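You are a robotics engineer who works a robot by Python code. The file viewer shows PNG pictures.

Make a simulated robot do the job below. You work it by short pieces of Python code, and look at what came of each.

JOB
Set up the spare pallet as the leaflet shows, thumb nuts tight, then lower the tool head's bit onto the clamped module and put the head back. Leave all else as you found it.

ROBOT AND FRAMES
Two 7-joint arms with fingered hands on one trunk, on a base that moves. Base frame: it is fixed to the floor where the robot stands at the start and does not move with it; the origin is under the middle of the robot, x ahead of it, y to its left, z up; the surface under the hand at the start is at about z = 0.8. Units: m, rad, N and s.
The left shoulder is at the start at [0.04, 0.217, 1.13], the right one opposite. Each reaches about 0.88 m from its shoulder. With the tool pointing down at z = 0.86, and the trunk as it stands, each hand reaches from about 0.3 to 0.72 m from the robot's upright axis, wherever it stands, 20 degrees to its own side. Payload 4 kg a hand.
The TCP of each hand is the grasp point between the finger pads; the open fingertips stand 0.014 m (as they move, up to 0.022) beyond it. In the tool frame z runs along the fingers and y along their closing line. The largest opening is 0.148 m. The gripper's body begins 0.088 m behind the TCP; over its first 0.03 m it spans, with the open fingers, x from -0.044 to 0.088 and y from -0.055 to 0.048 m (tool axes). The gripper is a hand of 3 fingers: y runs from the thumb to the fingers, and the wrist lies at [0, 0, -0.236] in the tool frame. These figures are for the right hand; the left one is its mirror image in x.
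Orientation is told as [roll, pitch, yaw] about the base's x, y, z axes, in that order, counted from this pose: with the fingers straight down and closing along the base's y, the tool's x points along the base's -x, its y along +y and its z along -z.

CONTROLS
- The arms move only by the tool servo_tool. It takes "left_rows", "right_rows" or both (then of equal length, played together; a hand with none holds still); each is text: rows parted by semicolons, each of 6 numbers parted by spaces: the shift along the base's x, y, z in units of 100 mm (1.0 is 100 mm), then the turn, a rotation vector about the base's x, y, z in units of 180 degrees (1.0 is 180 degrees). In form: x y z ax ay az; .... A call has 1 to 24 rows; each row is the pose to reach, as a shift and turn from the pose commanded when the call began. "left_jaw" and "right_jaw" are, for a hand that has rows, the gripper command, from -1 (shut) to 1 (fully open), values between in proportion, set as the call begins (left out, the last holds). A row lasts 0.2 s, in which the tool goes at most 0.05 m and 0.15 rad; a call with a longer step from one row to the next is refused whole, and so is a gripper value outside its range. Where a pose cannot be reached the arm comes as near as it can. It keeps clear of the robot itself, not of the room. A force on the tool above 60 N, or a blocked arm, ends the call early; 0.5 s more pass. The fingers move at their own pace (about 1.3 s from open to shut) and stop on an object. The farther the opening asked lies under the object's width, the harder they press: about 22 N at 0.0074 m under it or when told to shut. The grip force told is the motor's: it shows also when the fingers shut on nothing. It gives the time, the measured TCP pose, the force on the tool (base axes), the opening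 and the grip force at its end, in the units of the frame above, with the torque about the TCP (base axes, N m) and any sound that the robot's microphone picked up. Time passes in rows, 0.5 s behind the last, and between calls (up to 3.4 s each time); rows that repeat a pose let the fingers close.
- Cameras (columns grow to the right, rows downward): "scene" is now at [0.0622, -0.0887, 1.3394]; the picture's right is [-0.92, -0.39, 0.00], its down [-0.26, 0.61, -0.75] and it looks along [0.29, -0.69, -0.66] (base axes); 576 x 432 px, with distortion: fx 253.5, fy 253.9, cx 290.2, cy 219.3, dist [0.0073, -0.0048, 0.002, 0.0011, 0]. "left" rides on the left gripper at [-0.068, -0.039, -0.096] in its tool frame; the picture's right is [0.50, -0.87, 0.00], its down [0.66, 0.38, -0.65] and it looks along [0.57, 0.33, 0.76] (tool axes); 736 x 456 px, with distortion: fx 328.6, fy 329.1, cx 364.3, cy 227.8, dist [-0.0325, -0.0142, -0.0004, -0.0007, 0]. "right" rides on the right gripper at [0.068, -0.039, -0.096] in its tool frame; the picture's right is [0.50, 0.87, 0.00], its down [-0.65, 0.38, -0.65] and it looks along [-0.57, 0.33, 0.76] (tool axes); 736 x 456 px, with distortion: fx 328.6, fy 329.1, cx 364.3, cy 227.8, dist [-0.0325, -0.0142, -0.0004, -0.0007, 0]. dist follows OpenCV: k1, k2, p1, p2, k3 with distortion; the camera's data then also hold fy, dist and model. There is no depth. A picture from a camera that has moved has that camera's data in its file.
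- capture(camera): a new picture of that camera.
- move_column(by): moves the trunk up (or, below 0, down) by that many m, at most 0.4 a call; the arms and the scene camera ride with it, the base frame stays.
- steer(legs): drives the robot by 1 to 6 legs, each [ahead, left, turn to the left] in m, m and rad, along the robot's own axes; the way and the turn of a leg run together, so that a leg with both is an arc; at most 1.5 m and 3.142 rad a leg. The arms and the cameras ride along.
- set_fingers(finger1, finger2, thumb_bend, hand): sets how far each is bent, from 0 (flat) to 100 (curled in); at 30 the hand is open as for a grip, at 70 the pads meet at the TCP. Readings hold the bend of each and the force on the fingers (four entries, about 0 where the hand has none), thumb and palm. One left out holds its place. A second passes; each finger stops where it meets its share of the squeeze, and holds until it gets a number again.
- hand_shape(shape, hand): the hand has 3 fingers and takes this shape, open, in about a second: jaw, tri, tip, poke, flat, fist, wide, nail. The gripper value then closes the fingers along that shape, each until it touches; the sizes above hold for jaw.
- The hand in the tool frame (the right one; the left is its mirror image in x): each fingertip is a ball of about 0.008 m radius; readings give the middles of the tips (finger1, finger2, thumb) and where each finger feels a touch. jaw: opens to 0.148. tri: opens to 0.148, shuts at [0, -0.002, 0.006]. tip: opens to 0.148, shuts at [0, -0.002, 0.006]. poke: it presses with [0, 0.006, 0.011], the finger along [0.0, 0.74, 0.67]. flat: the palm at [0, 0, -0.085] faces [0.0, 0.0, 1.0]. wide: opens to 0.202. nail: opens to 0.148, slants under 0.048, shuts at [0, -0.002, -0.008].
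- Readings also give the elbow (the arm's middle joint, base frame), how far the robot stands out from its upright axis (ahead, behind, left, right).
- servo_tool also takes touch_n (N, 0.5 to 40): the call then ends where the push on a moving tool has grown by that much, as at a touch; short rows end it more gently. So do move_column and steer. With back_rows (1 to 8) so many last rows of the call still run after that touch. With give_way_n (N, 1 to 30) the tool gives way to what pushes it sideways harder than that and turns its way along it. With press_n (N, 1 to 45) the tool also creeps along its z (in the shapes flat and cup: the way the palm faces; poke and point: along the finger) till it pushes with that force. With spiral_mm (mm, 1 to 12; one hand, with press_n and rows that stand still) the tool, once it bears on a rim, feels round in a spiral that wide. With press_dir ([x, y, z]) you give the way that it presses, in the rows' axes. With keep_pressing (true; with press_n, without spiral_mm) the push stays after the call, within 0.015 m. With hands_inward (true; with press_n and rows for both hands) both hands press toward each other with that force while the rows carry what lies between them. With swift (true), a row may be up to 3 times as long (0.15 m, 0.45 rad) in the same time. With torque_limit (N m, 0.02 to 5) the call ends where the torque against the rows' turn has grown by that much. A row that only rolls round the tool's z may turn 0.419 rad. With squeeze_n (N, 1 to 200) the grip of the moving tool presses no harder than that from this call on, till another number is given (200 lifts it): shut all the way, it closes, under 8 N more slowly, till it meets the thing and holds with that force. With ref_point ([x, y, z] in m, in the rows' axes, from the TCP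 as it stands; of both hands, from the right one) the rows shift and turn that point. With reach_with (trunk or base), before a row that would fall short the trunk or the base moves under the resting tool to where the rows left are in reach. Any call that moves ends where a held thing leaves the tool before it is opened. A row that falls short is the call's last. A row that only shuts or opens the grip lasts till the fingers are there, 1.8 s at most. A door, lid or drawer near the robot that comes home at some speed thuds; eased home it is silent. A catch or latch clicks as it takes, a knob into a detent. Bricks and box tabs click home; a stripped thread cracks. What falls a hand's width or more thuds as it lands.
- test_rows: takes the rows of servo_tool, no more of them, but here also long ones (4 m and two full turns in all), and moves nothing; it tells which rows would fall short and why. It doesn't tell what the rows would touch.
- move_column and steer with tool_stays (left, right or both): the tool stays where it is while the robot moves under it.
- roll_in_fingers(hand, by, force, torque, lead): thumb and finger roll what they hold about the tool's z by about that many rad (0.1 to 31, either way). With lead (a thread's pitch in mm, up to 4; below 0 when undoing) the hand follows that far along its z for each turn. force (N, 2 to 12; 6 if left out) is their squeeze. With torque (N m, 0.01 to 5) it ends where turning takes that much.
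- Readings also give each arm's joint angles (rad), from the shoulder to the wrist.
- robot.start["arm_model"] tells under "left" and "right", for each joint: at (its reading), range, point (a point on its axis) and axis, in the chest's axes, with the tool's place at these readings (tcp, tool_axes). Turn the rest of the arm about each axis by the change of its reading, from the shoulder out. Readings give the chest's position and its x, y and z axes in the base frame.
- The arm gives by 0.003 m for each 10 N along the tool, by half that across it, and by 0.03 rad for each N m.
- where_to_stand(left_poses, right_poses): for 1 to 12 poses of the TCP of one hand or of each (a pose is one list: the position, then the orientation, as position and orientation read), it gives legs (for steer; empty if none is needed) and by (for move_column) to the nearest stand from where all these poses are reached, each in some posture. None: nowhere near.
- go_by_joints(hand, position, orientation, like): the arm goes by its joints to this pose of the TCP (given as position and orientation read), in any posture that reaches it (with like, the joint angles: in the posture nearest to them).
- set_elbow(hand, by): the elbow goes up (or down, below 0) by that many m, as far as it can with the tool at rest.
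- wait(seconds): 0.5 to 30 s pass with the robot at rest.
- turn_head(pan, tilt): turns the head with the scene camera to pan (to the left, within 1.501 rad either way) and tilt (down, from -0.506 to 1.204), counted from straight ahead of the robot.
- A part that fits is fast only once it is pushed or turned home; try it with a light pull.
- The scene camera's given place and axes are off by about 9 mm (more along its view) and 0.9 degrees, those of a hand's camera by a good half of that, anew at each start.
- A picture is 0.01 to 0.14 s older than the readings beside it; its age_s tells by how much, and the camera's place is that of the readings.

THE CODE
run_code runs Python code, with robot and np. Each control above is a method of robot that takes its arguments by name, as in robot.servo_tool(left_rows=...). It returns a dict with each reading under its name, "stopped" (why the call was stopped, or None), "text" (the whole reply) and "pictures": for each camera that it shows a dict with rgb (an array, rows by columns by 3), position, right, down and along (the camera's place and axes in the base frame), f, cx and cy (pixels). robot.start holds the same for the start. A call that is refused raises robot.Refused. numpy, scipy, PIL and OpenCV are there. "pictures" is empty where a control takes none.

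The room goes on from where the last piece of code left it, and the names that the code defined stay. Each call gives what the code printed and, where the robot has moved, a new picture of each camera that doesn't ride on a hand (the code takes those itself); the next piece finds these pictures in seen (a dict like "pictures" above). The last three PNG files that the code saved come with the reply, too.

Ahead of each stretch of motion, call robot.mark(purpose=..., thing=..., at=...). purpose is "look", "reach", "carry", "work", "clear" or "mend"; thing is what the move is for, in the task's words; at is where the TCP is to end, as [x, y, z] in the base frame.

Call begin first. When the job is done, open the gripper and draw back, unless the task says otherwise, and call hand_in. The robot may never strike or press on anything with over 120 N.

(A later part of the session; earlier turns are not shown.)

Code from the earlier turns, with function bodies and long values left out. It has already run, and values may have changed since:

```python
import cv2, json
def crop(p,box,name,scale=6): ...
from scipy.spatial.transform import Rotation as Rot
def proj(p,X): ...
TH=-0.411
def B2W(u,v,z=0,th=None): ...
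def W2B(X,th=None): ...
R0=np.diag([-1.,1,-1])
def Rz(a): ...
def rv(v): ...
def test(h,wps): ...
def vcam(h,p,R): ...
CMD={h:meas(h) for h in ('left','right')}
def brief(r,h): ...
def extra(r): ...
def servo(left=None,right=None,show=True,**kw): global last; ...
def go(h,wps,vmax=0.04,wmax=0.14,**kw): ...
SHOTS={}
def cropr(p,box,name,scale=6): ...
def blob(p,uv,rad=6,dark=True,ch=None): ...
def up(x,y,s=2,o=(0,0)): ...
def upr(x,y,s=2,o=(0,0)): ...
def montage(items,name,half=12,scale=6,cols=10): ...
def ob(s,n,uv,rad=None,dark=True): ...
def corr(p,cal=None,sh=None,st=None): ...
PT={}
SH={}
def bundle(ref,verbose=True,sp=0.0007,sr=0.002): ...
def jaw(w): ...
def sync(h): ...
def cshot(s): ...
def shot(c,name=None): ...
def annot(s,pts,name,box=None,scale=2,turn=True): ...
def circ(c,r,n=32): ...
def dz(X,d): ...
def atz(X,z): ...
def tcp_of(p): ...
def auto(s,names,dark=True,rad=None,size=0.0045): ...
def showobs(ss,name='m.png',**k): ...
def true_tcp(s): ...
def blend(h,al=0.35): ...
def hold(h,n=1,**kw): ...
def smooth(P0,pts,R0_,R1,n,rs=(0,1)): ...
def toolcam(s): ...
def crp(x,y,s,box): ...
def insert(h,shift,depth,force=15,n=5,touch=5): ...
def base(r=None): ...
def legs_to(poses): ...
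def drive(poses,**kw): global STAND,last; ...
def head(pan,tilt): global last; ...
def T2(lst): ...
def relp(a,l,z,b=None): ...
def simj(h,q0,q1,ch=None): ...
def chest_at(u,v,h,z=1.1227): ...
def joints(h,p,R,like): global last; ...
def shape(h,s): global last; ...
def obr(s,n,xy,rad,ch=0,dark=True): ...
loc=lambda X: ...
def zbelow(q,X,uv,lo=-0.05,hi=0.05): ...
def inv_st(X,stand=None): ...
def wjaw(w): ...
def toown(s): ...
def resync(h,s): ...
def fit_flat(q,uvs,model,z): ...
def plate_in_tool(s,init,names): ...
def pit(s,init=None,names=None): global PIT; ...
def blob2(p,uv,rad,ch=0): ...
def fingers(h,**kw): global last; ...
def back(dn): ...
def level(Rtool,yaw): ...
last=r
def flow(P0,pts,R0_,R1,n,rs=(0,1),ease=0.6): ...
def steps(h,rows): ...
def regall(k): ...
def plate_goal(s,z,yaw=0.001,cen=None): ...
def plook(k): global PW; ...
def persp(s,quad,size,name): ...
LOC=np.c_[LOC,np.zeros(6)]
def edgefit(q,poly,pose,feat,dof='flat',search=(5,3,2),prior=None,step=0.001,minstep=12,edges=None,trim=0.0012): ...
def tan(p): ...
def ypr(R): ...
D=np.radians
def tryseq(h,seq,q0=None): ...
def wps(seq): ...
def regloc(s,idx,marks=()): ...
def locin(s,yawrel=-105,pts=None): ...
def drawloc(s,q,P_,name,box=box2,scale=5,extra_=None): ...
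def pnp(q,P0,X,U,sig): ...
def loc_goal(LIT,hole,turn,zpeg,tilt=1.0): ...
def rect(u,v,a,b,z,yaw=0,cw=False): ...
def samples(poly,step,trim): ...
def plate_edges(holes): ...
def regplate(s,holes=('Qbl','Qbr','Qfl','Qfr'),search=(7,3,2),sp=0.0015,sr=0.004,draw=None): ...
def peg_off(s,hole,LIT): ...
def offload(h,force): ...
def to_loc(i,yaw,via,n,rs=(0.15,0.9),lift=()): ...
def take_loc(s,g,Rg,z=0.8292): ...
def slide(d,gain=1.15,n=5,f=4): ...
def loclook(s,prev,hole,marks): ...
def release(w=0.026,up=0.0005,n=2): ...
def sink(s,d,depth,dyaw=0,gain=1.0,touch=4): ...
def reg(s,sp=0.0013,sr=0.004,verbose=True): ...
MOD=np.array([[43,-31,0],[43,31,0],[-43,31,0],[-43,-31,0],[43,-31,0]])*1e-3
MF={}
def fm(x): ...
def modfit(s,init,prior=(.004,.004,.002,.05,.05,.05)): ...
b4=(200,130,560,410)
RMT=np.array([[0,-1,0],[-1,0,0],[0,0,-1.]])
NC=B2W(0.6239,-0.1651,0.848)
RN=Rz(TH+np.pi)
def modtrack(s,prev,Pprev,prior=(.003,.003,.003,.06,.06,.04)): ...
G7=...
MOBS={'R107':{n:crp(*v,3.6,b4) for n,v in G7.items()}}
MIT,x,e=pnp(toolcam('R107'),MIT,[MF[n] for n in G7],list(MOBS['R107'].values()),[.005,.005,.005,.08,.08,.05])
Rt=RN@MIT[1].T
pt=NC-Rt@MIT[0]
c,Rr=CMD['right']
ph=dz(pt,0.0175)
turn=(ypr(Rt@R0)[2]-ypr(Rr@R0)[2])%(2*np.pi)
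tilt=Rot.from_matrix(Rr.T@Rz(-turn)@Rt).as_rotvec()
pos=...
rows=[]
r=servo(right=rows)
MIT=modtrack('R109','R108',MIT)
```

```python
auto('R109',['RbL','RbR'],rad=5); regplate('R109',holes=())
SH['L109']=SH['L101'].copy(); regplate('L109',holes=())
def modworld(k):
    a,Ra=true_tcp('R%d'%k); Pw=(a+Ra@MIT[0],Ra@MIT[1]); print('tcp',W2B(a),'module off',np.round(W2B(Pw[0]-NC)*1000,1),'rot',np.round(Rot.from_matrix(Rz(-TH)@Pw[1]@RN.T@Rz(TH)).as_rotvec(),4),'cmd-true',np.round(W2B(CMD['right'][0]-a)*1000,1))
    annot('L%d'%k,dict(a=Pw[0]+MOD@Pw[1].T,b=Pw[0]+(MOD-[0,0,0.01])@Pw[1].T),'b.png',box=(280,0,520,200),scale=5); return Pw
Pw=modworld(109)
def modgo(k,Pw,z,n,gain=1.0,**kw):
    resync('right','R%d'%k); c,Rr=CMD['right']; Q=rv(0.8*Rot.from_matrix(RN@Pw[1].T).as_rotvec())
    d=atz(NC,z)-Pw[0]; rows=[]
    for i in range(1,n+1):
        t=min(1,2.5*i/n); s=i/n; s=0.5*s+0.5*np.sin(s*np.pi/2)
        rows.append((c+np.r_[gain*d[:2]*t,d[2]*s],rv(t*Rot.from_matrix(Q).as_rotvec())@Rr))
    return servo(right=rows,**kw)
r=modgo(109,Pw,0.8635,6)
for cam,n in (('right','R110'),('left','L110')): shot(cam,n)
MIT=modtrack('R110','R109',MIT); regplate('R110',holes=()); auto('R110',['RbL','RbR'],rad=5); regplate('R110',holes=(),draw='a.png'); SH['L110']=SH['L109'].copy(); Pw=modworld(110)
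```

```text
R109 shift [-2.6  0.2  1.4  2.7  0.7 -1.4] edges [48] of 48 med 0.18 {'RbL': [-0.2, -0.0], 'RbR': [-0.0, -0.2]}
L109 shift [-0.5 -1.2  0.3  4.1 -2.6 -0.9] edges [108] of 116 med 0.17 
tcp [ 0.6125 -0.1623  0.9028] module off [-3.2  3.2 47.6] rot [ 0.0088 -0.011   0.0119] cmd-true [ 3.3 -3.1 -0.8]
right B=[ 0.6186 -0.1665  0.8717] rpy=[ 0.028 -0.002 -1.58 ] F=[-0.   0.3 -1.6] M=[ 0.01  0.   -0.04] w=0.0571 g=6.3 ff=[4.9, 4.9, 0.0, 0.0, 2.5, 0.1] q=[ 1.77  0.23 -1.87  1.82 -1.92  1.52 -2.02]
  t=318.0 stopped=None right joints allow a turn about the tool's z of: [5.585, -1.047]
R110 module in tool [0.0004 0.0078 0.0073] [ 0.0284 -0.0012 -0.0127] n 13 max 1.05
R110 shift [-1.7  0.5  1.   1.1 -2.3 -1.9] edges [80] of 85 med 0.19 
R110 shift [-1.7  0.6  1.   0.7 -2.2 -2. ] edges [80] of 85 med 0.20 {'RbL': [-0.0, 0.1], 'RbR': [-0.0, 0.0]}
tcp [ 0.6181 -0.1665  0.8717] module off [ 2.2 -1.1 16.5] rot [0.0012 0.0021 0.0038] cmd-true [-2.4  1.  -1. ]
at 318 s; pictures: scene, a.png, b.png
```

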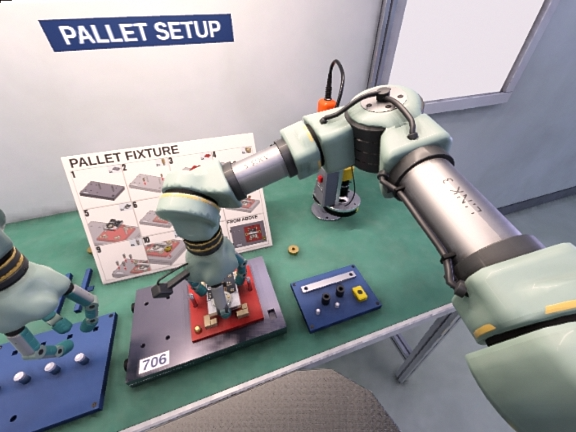

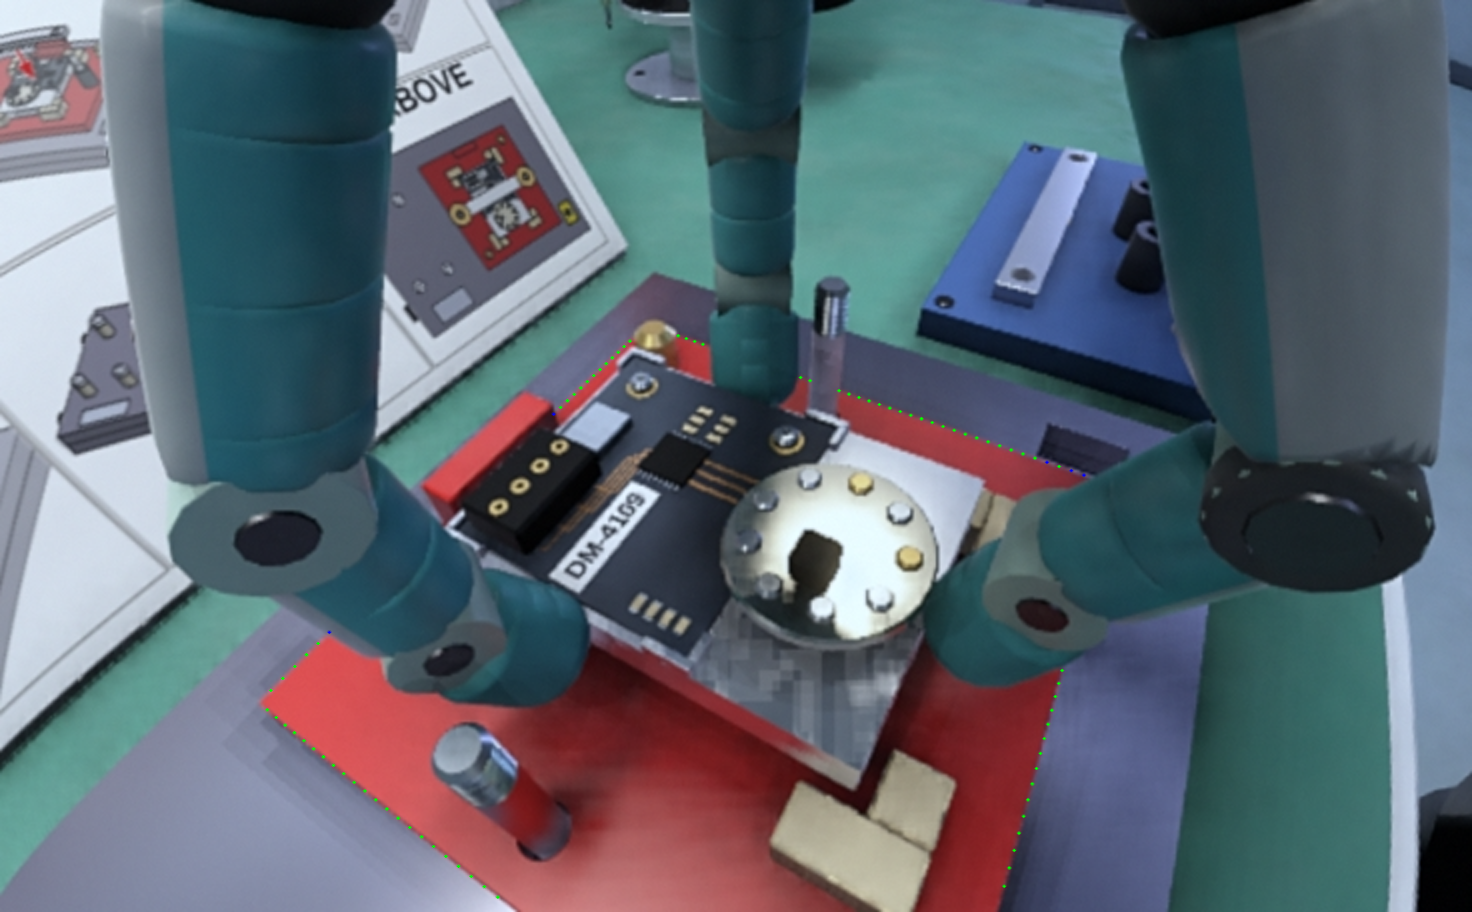

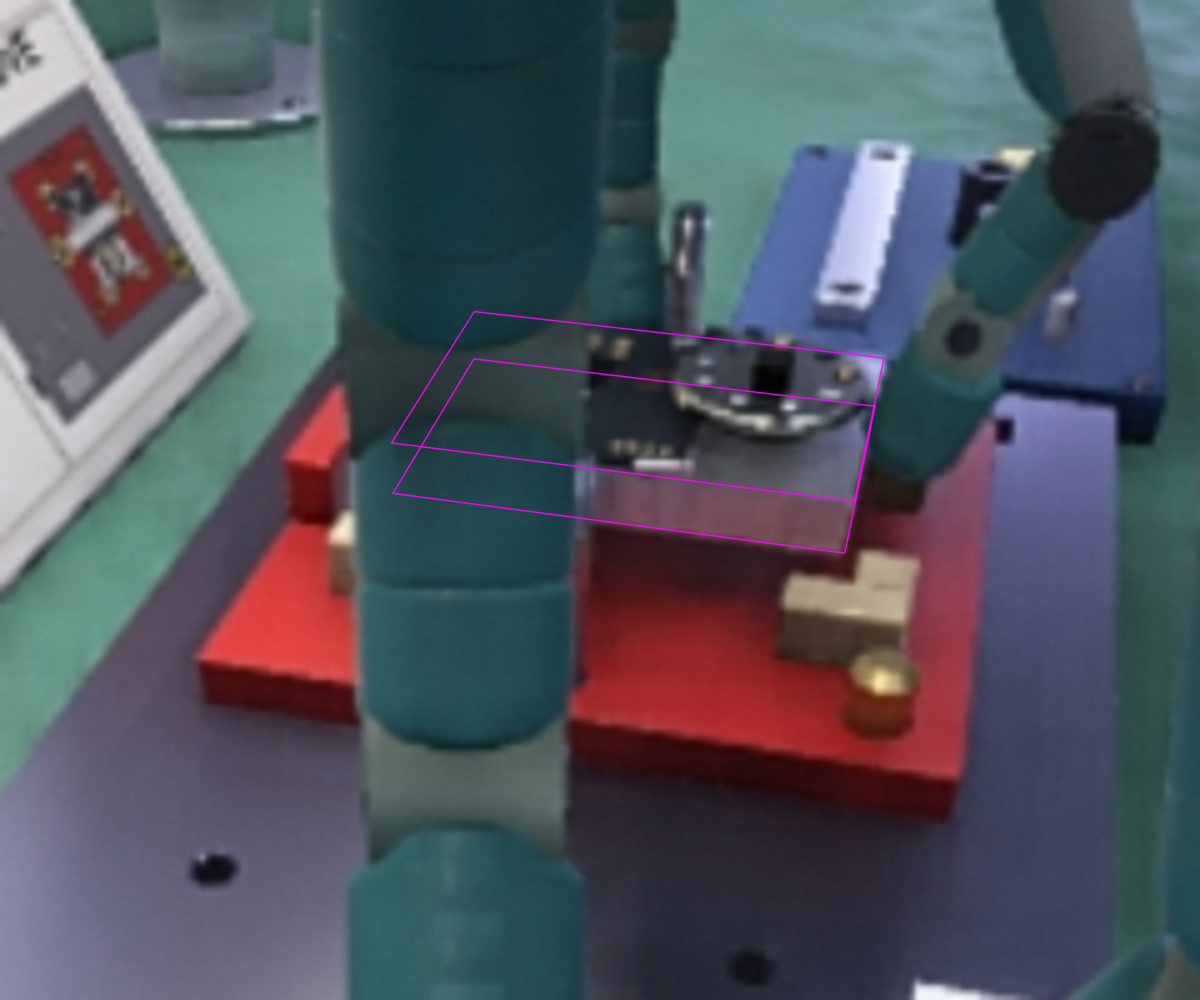

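```python
resync('right','R110'); c,Rr=CMD['right']; p1=c+B2W(-0.0019,0.0009,0); Rr=Rz(-0.003)@Rr
r=servo(right=[(dz(p1,-z),Rr) for z in (0.0005,0.002,0.004,0.006,0.008,0.011,0.014,0.016,0.018)],touch_n=2.5); print(r['right_fingertips'],r.get('right_touch'))
for cam,n in (('right','R111'),('left','L111')): shot(cam,n)
MIT=modtrack('R111','R110',MIT); regplate('R111',holes=()); auto('R111',['RbL','RbR'],rad=5); regplate('R111',holes=(),draw='a.png'); SH['L111']=SH['L109'].copy(); Pw=modworld(111)
```

```text
right B=[ 0.6174 -0.1665  0.8668] rpy=[ 0.029 -0.003 -1.583] F=[-0.5 -0.3  0.8] M=[-0.01 -0.03  0.01] w=0.0567 g=6.0 ff=[4.9, 5.3, 0.0, 0.0, 2.5, 0.0] q=[ 1.76  0.22 -1.88  1.82 -1.93  1.51 -2.  ]
  t=319.6 stopped=stopped in row 6 (right hand): the force on the tool changed by as much as was asked; the commanded pose now lies on the row's line, as far along as the tool got right joints allow a turn about the tool's z of: [5.585, -1.047] | stopped in row 6 (right hand): the force on the tool changed by as much as was asked; the commanded pose now lies on the row's line, as far along as the tool got
[[0.0373, 0.0188, 0.0086], [-0.0356, 0.0189, 0.0089], [0.0, -0.0416, 0.0053]] [[0.0303, 0.0187, 0.0088], [-0.0305, 0.0199, 0.0089], [0.0009, -0.0359, 0.006]]
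R111 module in tool [0.0001 0.0078 0.0085] [-0.0519 -0.0075 -0.0111] n 10 max 1.06
R111 shift [-2.7  1.5  0.7  1.  -2.2 -0.2] edges [84] of 84 med 0.13 
R111 shift [-2.7  1.6  0.7  0.2 -2.1 -0.2] edges [84] of 84 med 0.11 {'RbL': [-0.1, 0.2], 'RbR': [0.1, 0.1]}
tcp [ 0.616  -0.1661  0.8668] module off [ 0.1 -1.  10.5] rot [-0.0068 -0.0812  0.001 ] cmd-true [ 1.4 -0.4  0. ]
at 320 s; pictures: scene, a.png, b.png
```

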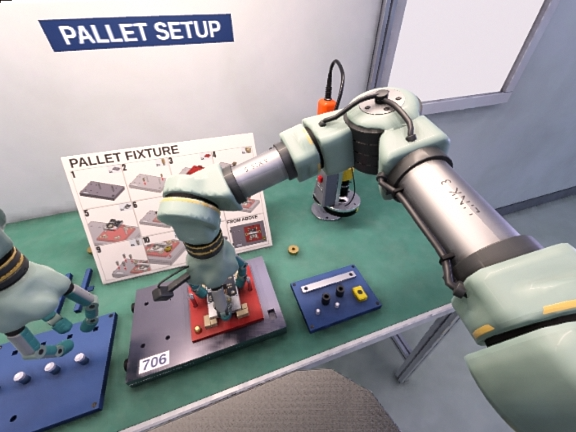

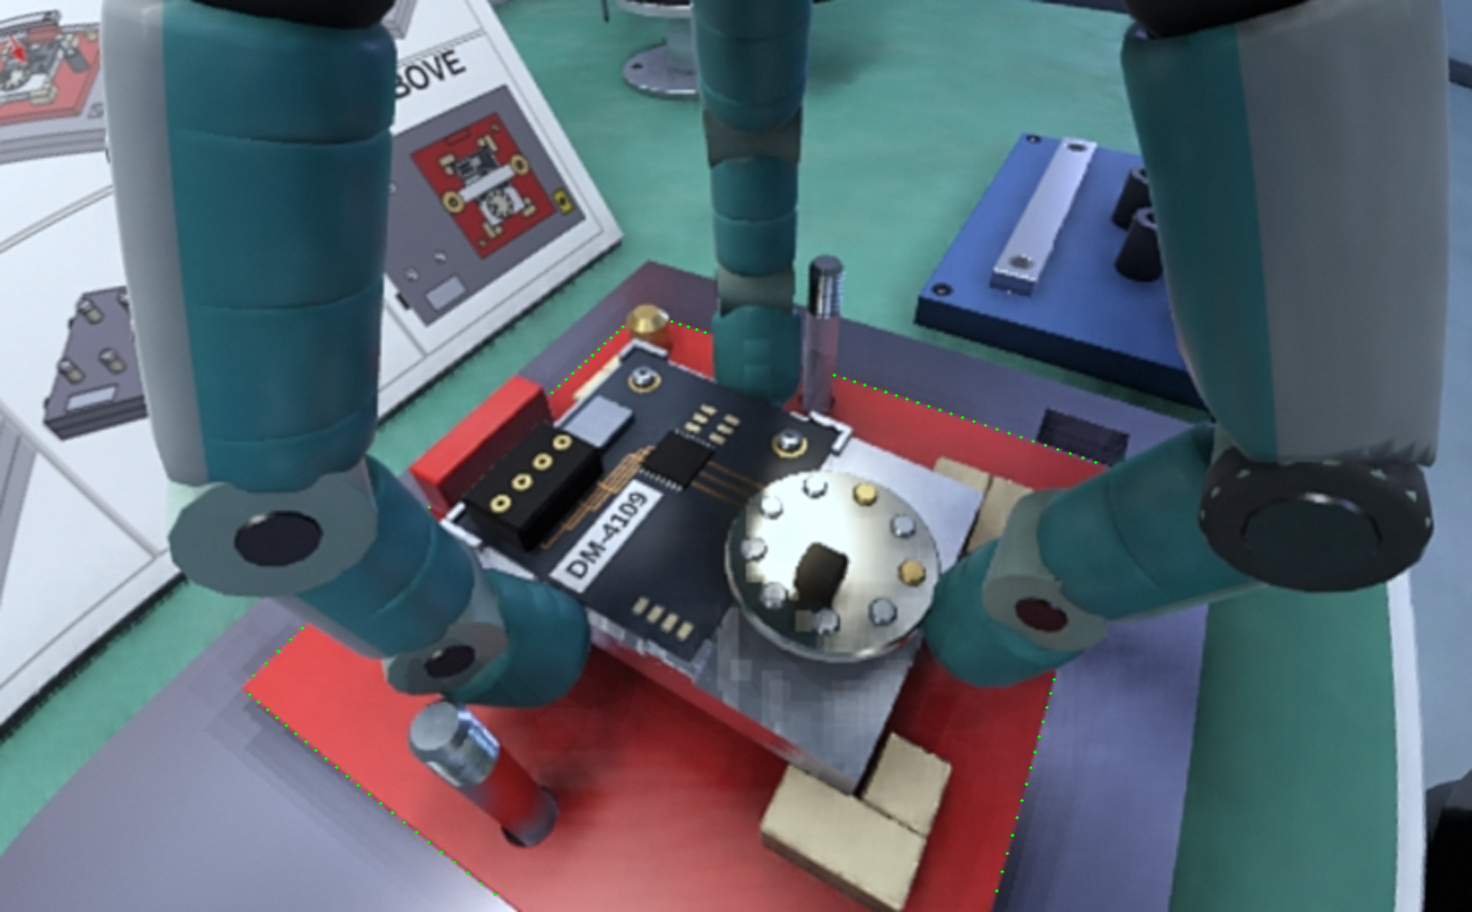

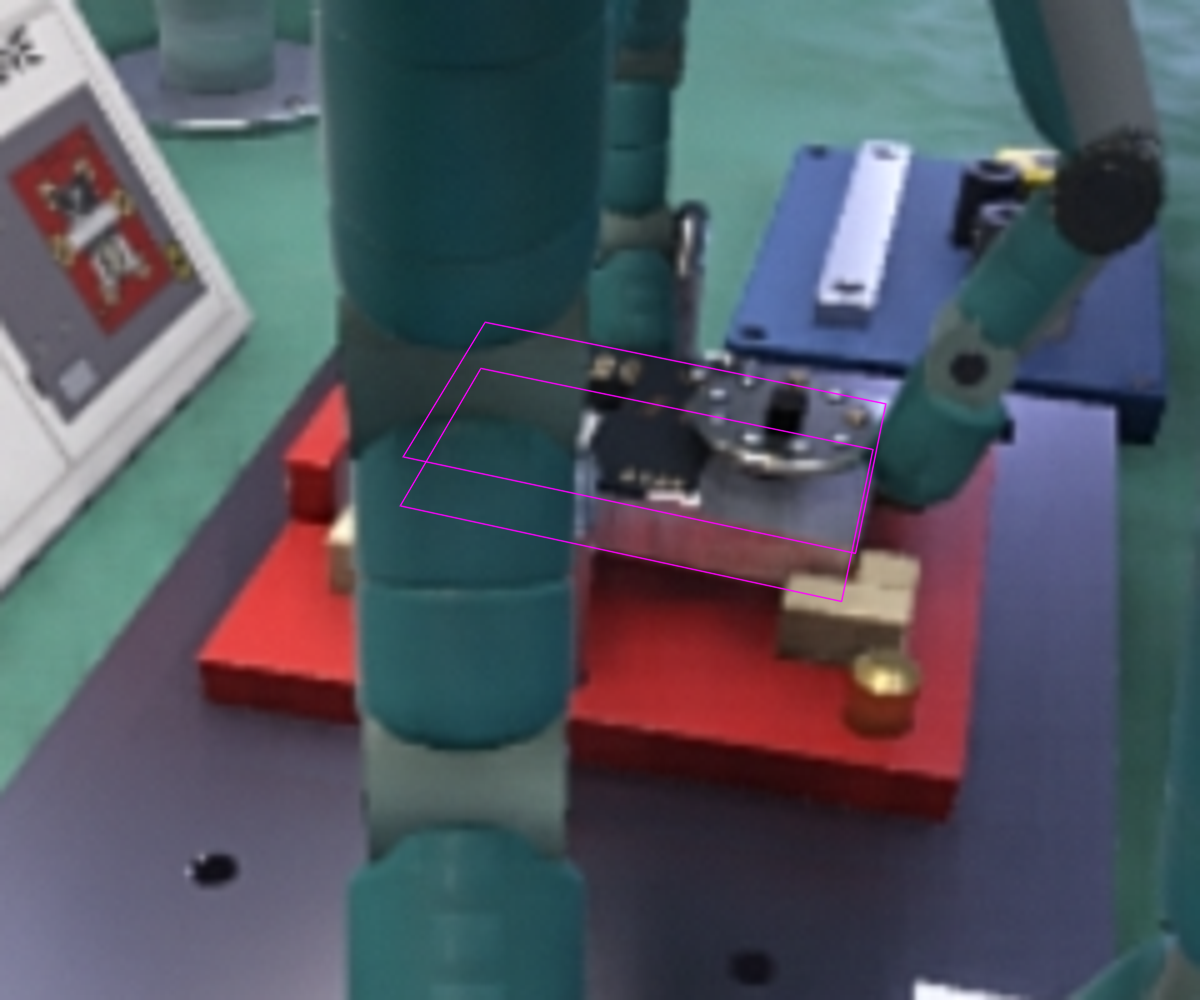

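```python
resync('right','R111'); c,Rr=CMD['right']; p1=c+B2W(-0.0014,0.0012,0)
r=servo(right=[(dz(p1,0.0005),Rr),(dz(p1,0.0),Rr)]+[(dz(p1,-z),Rr) for z in (0.002,0.004,0.006,0.008,0.010,0.012,0.013)],touch_n=3); print(r['right_fingertips'],r.get('right_touch'))
for cam,n in (('right','R112'),('left','L112')): shot(cam,n)
MIT=modtrack('R112','R111',MIT); regplate('R112',holes=()); auto('R112',['RbL','RbR'],rad=5); regplate('R112',holes=(),draw='a.png'); SH['L112']=SH['L109'].copy(); Pw=modworld(112)
```

```text
right B=[ 0.6182 -0.1652  0.8658] rpy=[ 0.029 -0.003 -1.583] F=[ 0.1  0.2 -0.3] M=[-0.02 -0.05  0.  ] w=0.0567 g=6.6 ff=[5.1, 5.1, 0.0, 0.0, 2.3, 0.0] q=[ 1.76  0.22 -1.88  1.82 -1.93  1.51 -2.  ]
  t=321.3 stopped=stopped in row 6 (right hand): the force on the tool changed by as much as was asked; the commanded pose now lies on the row's line, as far along as the tool got right joints allow a turn about the tool's z of: [5.585, -1.047] | stopped in row 6 (right hand): the force on the tool changed by as much as was asked; the commanded pose now lies on the row's line, as far along as the tool got
[[0.0373, 0.0188, 0.0086], [-0.0356, 0.0189, 0.0089], [0.0, -0.0416, 0.0053]] [[0.0307, 0.0186, 0.0092], [-0.031, 0.0195, 0.0094], [0.001, -0.0363, 0.0056]]
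R112 module in tool [0.0001 0.008  0.0087] [-0.0821 -0.0143 -0.0098] n 10 max 1.16
R112 shift [-2.   0.9  0.3  0.6 -2.2 -0.4] edges [86] of 87 med 0.11 
R112 shift [-2.   1.   0.3 -0.4 -2.  -1.1] edges [86] of 87 med 0.13 {'RbL': [0.0, 0.1], 'RbR': [-0.1, 0.1]}
tcp [ 0.6153 -0.1653  0.866 ] module off [-0.4 -0.2  9.6] rot [-0.0128 -0.1099 -0.0001] cmd-true [ 2.9  0.1 -0.2]
at 321 s; pictures: scene, a.png, b.png
```

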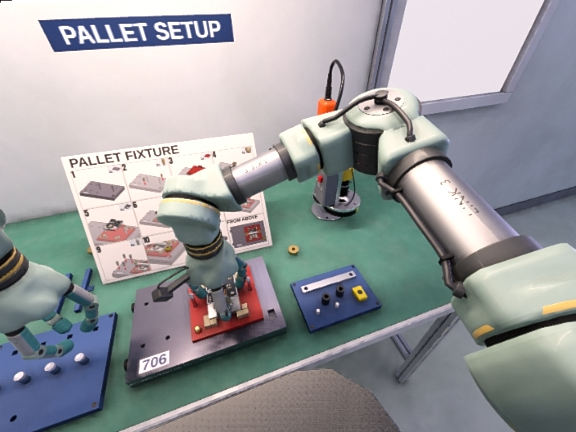

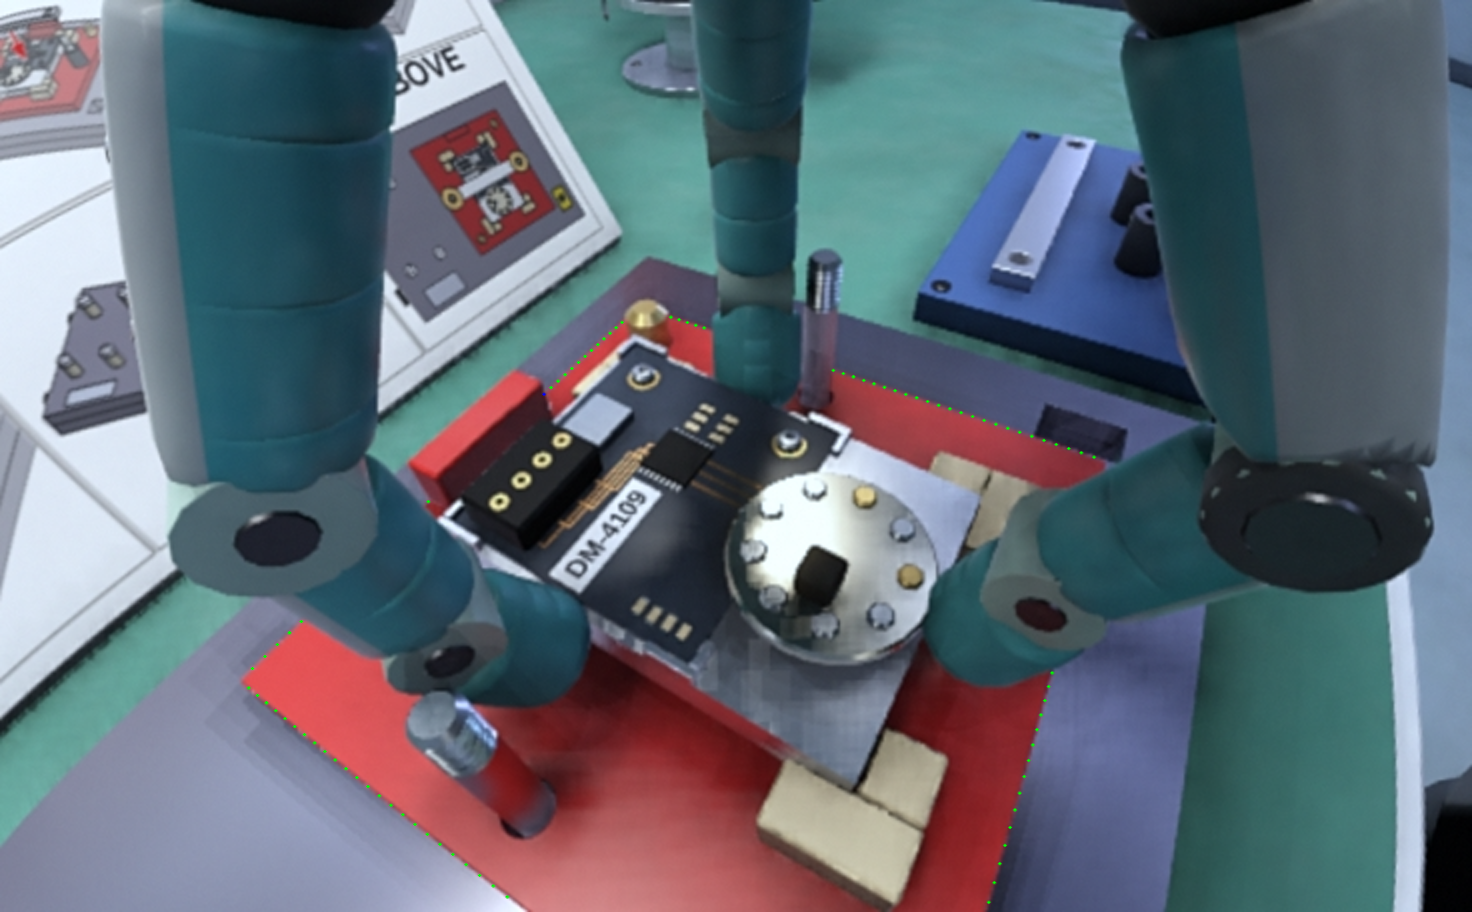

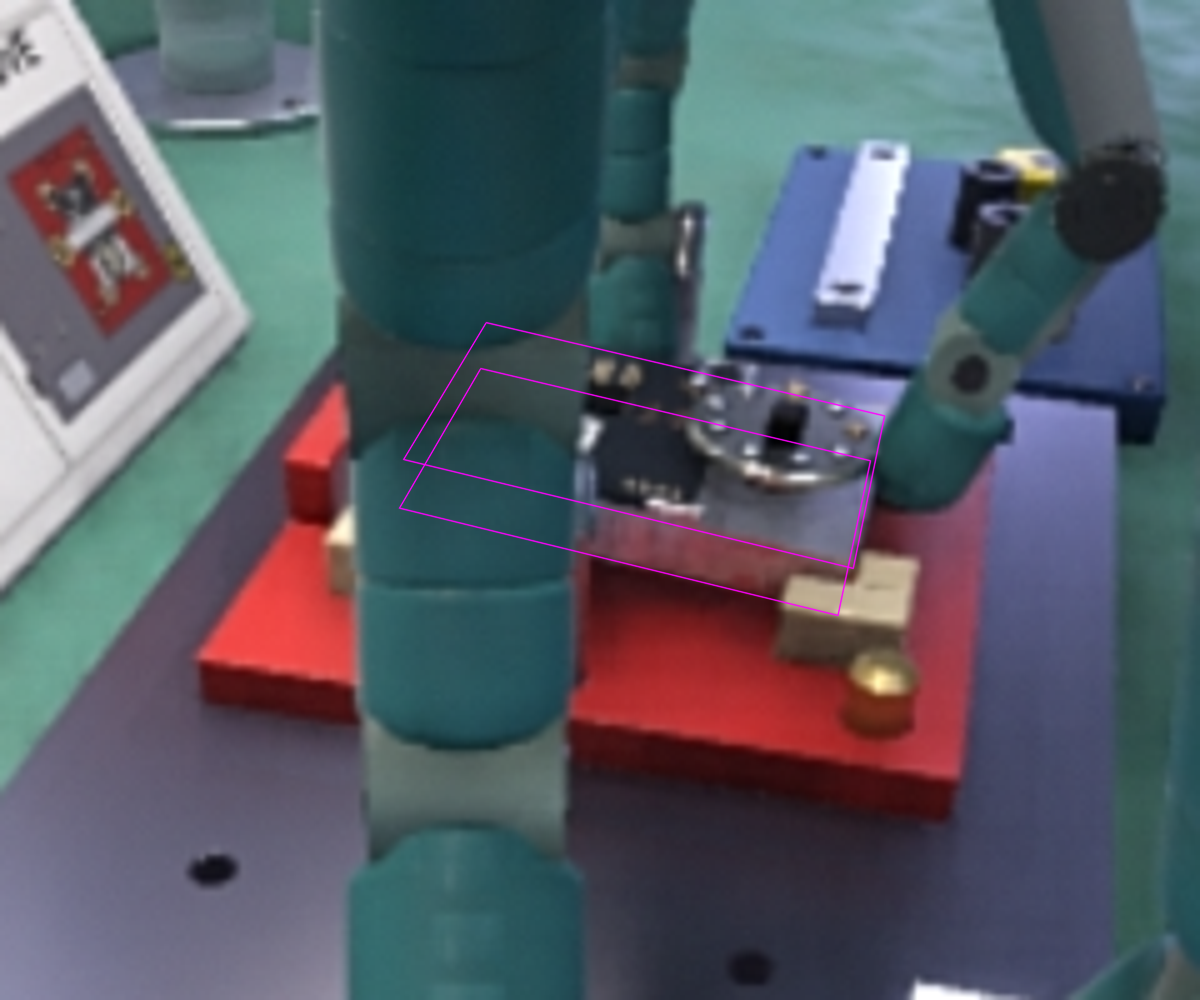

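```python
for s in ['S101','L98','L94','L101','R110','R112','R92','R100']:
    if s=='R92': SH[s]=SH['R71'].copy(); regplate(s,holes=())
    out=[]
    for n,turn in (('Qbr',0),('Qfr',-90),('Qbl',90),('Qfl',180)):
        q=cshot(s); uv=proj(q,PT[n])[0]
        try:
            P_,inf=edgefit(q,LOC,(atz(PT[n],0.8495),Rz(TH+D(turn))),SHOTS[s]['rgb'][...,1].astype(float),minstep=25,search=(3,2,2))
            if inf['n']>55: out.append('%s %s yaw %.3f n%d'%(n,np.round(W2B(P_[0]-PT[n])[:2]*1000,1),(ypr(P_[1])[2]-D(turn)+np.pi)%(2*np.pi)-np.pi,inf['n']))
        except Exception as e: pass
    print(s,out)
cropr(SHOTS['R112'],(360,200,540,456),'a.png',5); cropr(SHOTS['R112'],(190,130,400,300),'b.png',6)
shot('scene','S112'); crop(SHOTS['S112'],(180,260,270,345),'c.png',11)
```

```text
S101 ['Qbr [0.3 0.4] yaw 0.008 n80', 'Qfr [-0.7 -0.4] yaw -0.003 n80', 'Qbl [-0.2  0.8] yaw -0.032 n80', 'Qfl [-0.3  0.2] yaw -0.028 n80']
L98 ['Qbr [ 0.7 -0.5] yaw -0.022 n76', 'Qfr [-0.4 -0.8] yaw -0.008 n75']
numpy/_core/fromnumeric.py:3860: RuntimeWarning: Mean of empty slice.
  return _methods._mean(a, axis=axis, dtype=dtype,
numpy/_core/_methods.py:144: RuntimeWarning: invalid value encountered in scalar divide
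  ret = ret.dtype.type(ret / rcount)
L94 []
L101 ['Qfr [-0.3 -1.3] yaw 0.003 n79', 'Qfl [-0.2 -0.6] yaw 0.002 n79']
R110 ['Qfl [-0.3 -0.2] yaw 0.004 n67']
R112 ['Qfl [-0.5  0.5] yaw 0.002 n68']
R92 shift [ 0.9  1.4  0.8 -2.9 -0.3  0.3] edges [108] of 109 med 0.10 
R92 ['Qfr [-0.2 -0. ] yaw 0.010 n80']
R100 ['Qfr [-0.1  0.3] yaw 0.006 n80']
at 321 s; pictures: a.png, b.png, c.png
```

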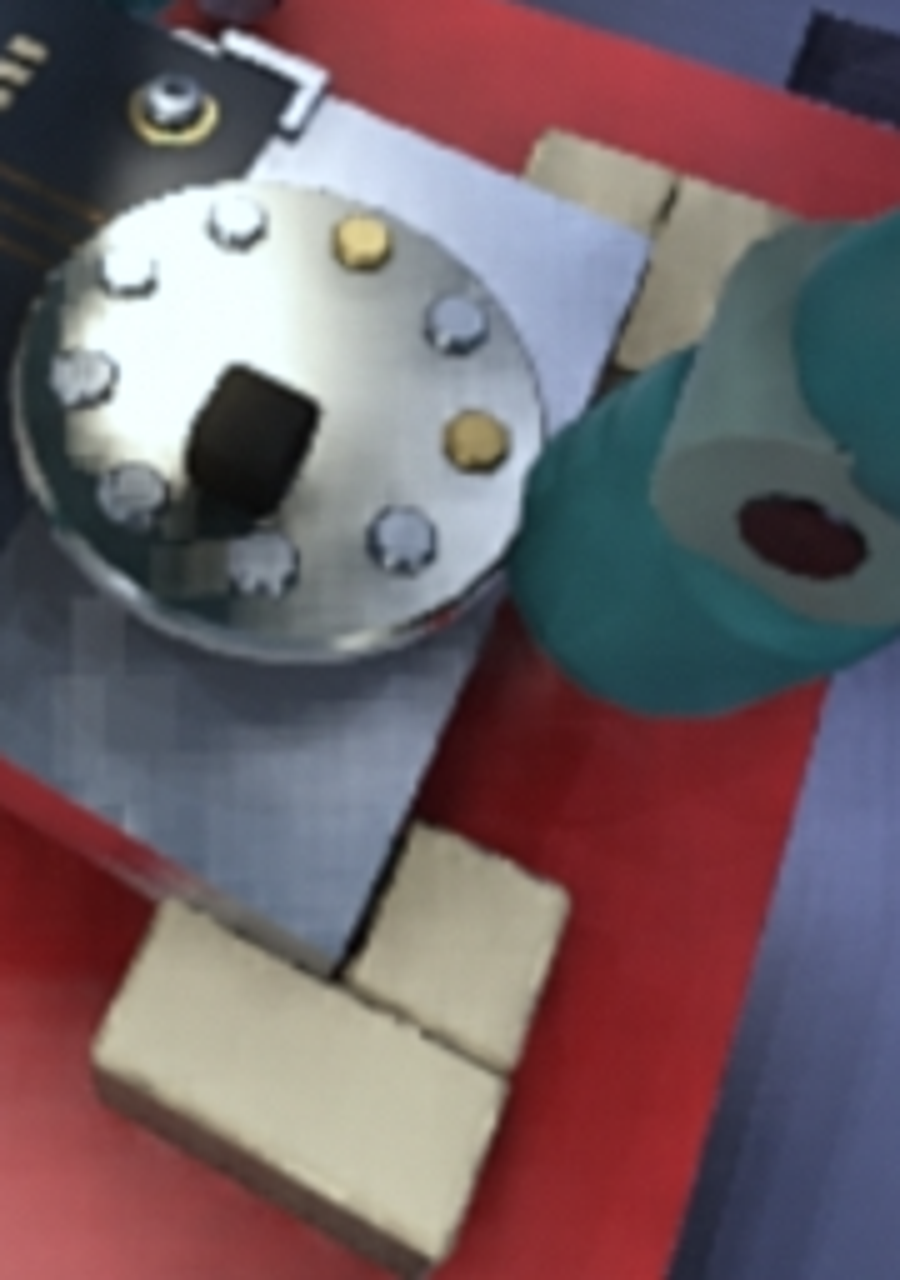

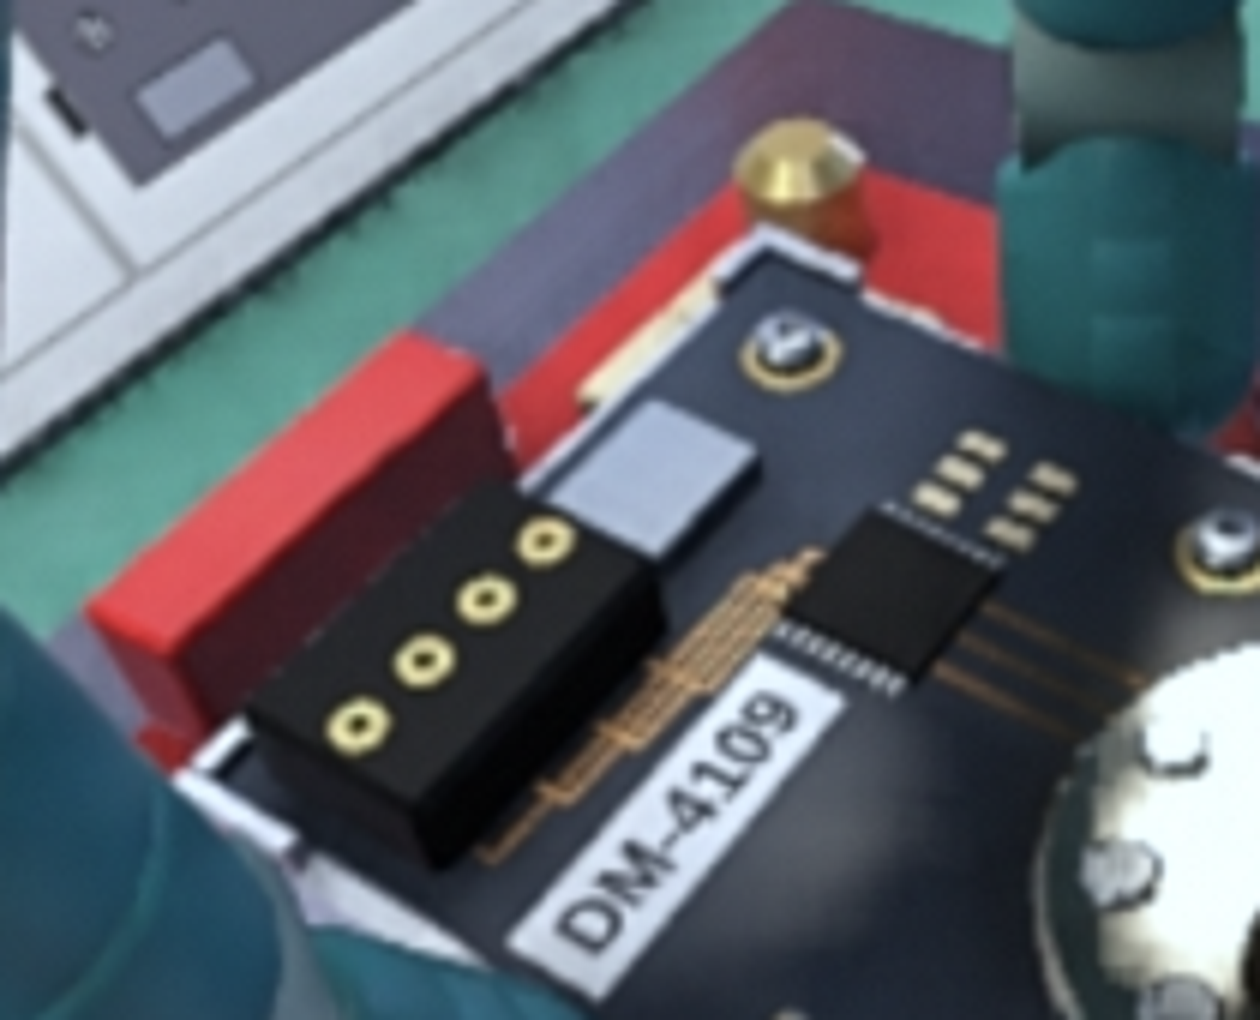

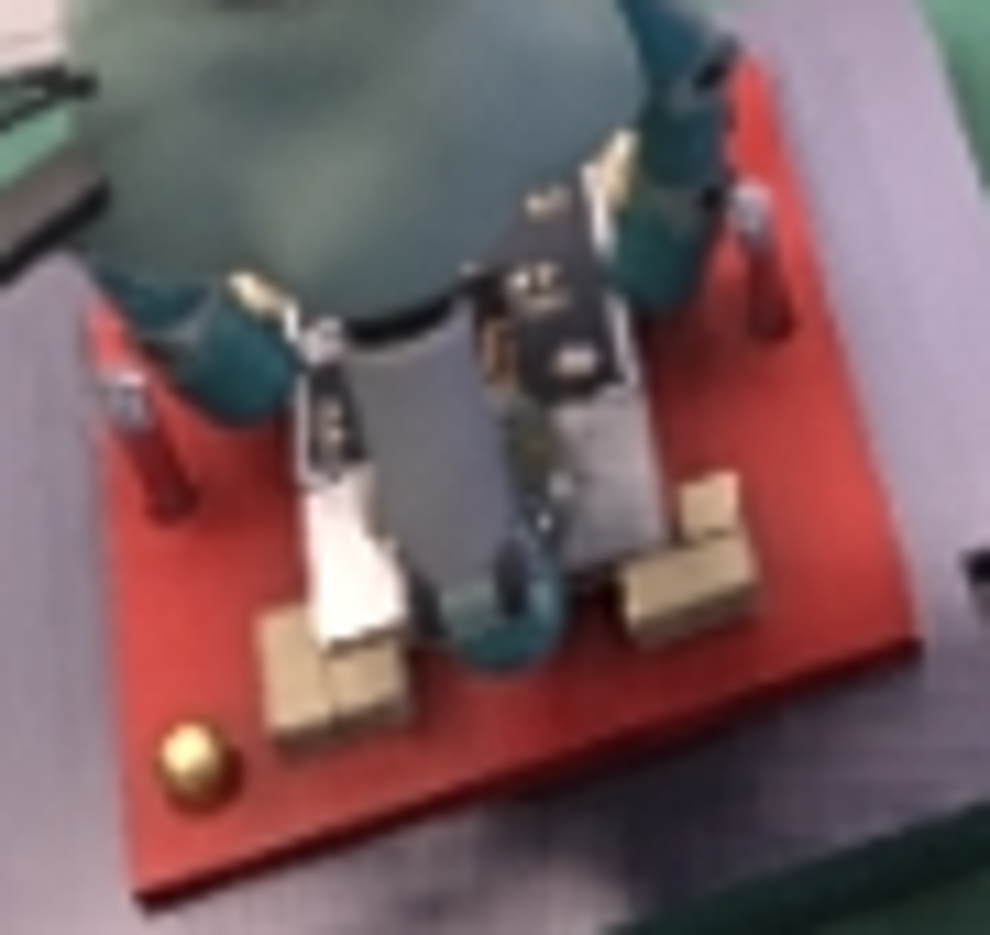

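```python
resync('right','R112'); c,Rr=CMD['right']; p1=c+B2W(-0.0024,0.0,0)
r=servo(right=[(dz(0.5*(c+p1),0.001),Rr),(dz(p1,0.001),Rr),(dz(p1,0.0),Rr)]+[(dz(p1,-z),Rr) for z in (0.002,0.004,0.006,0.008,0.010,0.012)],touch_n=4); print(r['right_fingertips'],r.get('right_touch'))
for cam,n in (('right','R113'),('left','L113')): shot(cam,n)
MIT=modtrack('R113','R112',MIT); regplate('R113',holes=()); auto('R113',['RbL','RbR'],rad=5); regplate('R113',holes=(),draw='a.png'); SH['L113']=SH['L109'].copy(); Pw=modworld(113)
```

```text
right B=[ 0.6144 -0.1653  0.8631] rpy=[ 0.029 -0.005 -1.583] F=[0.4 0.3 0.7] M=[-0.02 -0.04 -0.01] w=0.0566 g=6.0 ff=[5.6, 5.2, 0.0, 0.0, 2.2, 0.0] q=[ 1.75  0.22 -1.88  1.83 -1.94  1.5  -1.99]
  t=323.4 stopped=stopped in row 7 (right hand): the force on the tool changed by as much as was asked; the commanded pose now lies on the row's line, as far along as the tool got right joints allow a turn about the tool's z of: [5.585, -1.047] | stopped in row 7 (right hand): the force on the tool changed by as much as was asked; the commanded pose now lies on the row's line, as far along as the tool got
[[0.0367, 0.0199, 0.009], [-0.0356, 0.0189, 0.0089], [-0.0007, -0.0405, 0.0057]] [[0.0308, 0.0198, 0.0088], [-0.03, 0.0184, 0.0089], [0.0009, -0.0351, 0.0043]]
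R113 module in tool [0.0002 0.0088 0.0079] [-0.1088 -0.0639 -0.0223] n 10 max 1.43
R113 shift [-2.6  1.5  0.1  3.  -2.4  1.1] edges [90] of 90 med 0.14 
R113 shift [-2.6  1.5  0.1  2.6 -2.5  1.2] edges [90] of 90 med 0.16 {'RbL': [0.1, 0.1], 'RbR': [-0.0, 0.0]}
tcp [ 0.6128 -0.1657  0.8624] module off [-2.  -0.5  6.7] rot [-0.0643 -0.1357  0.0119] cmd-true [1.6 0.4 0.7]
at 323 s; pictures: scene, a.png, b.png
```

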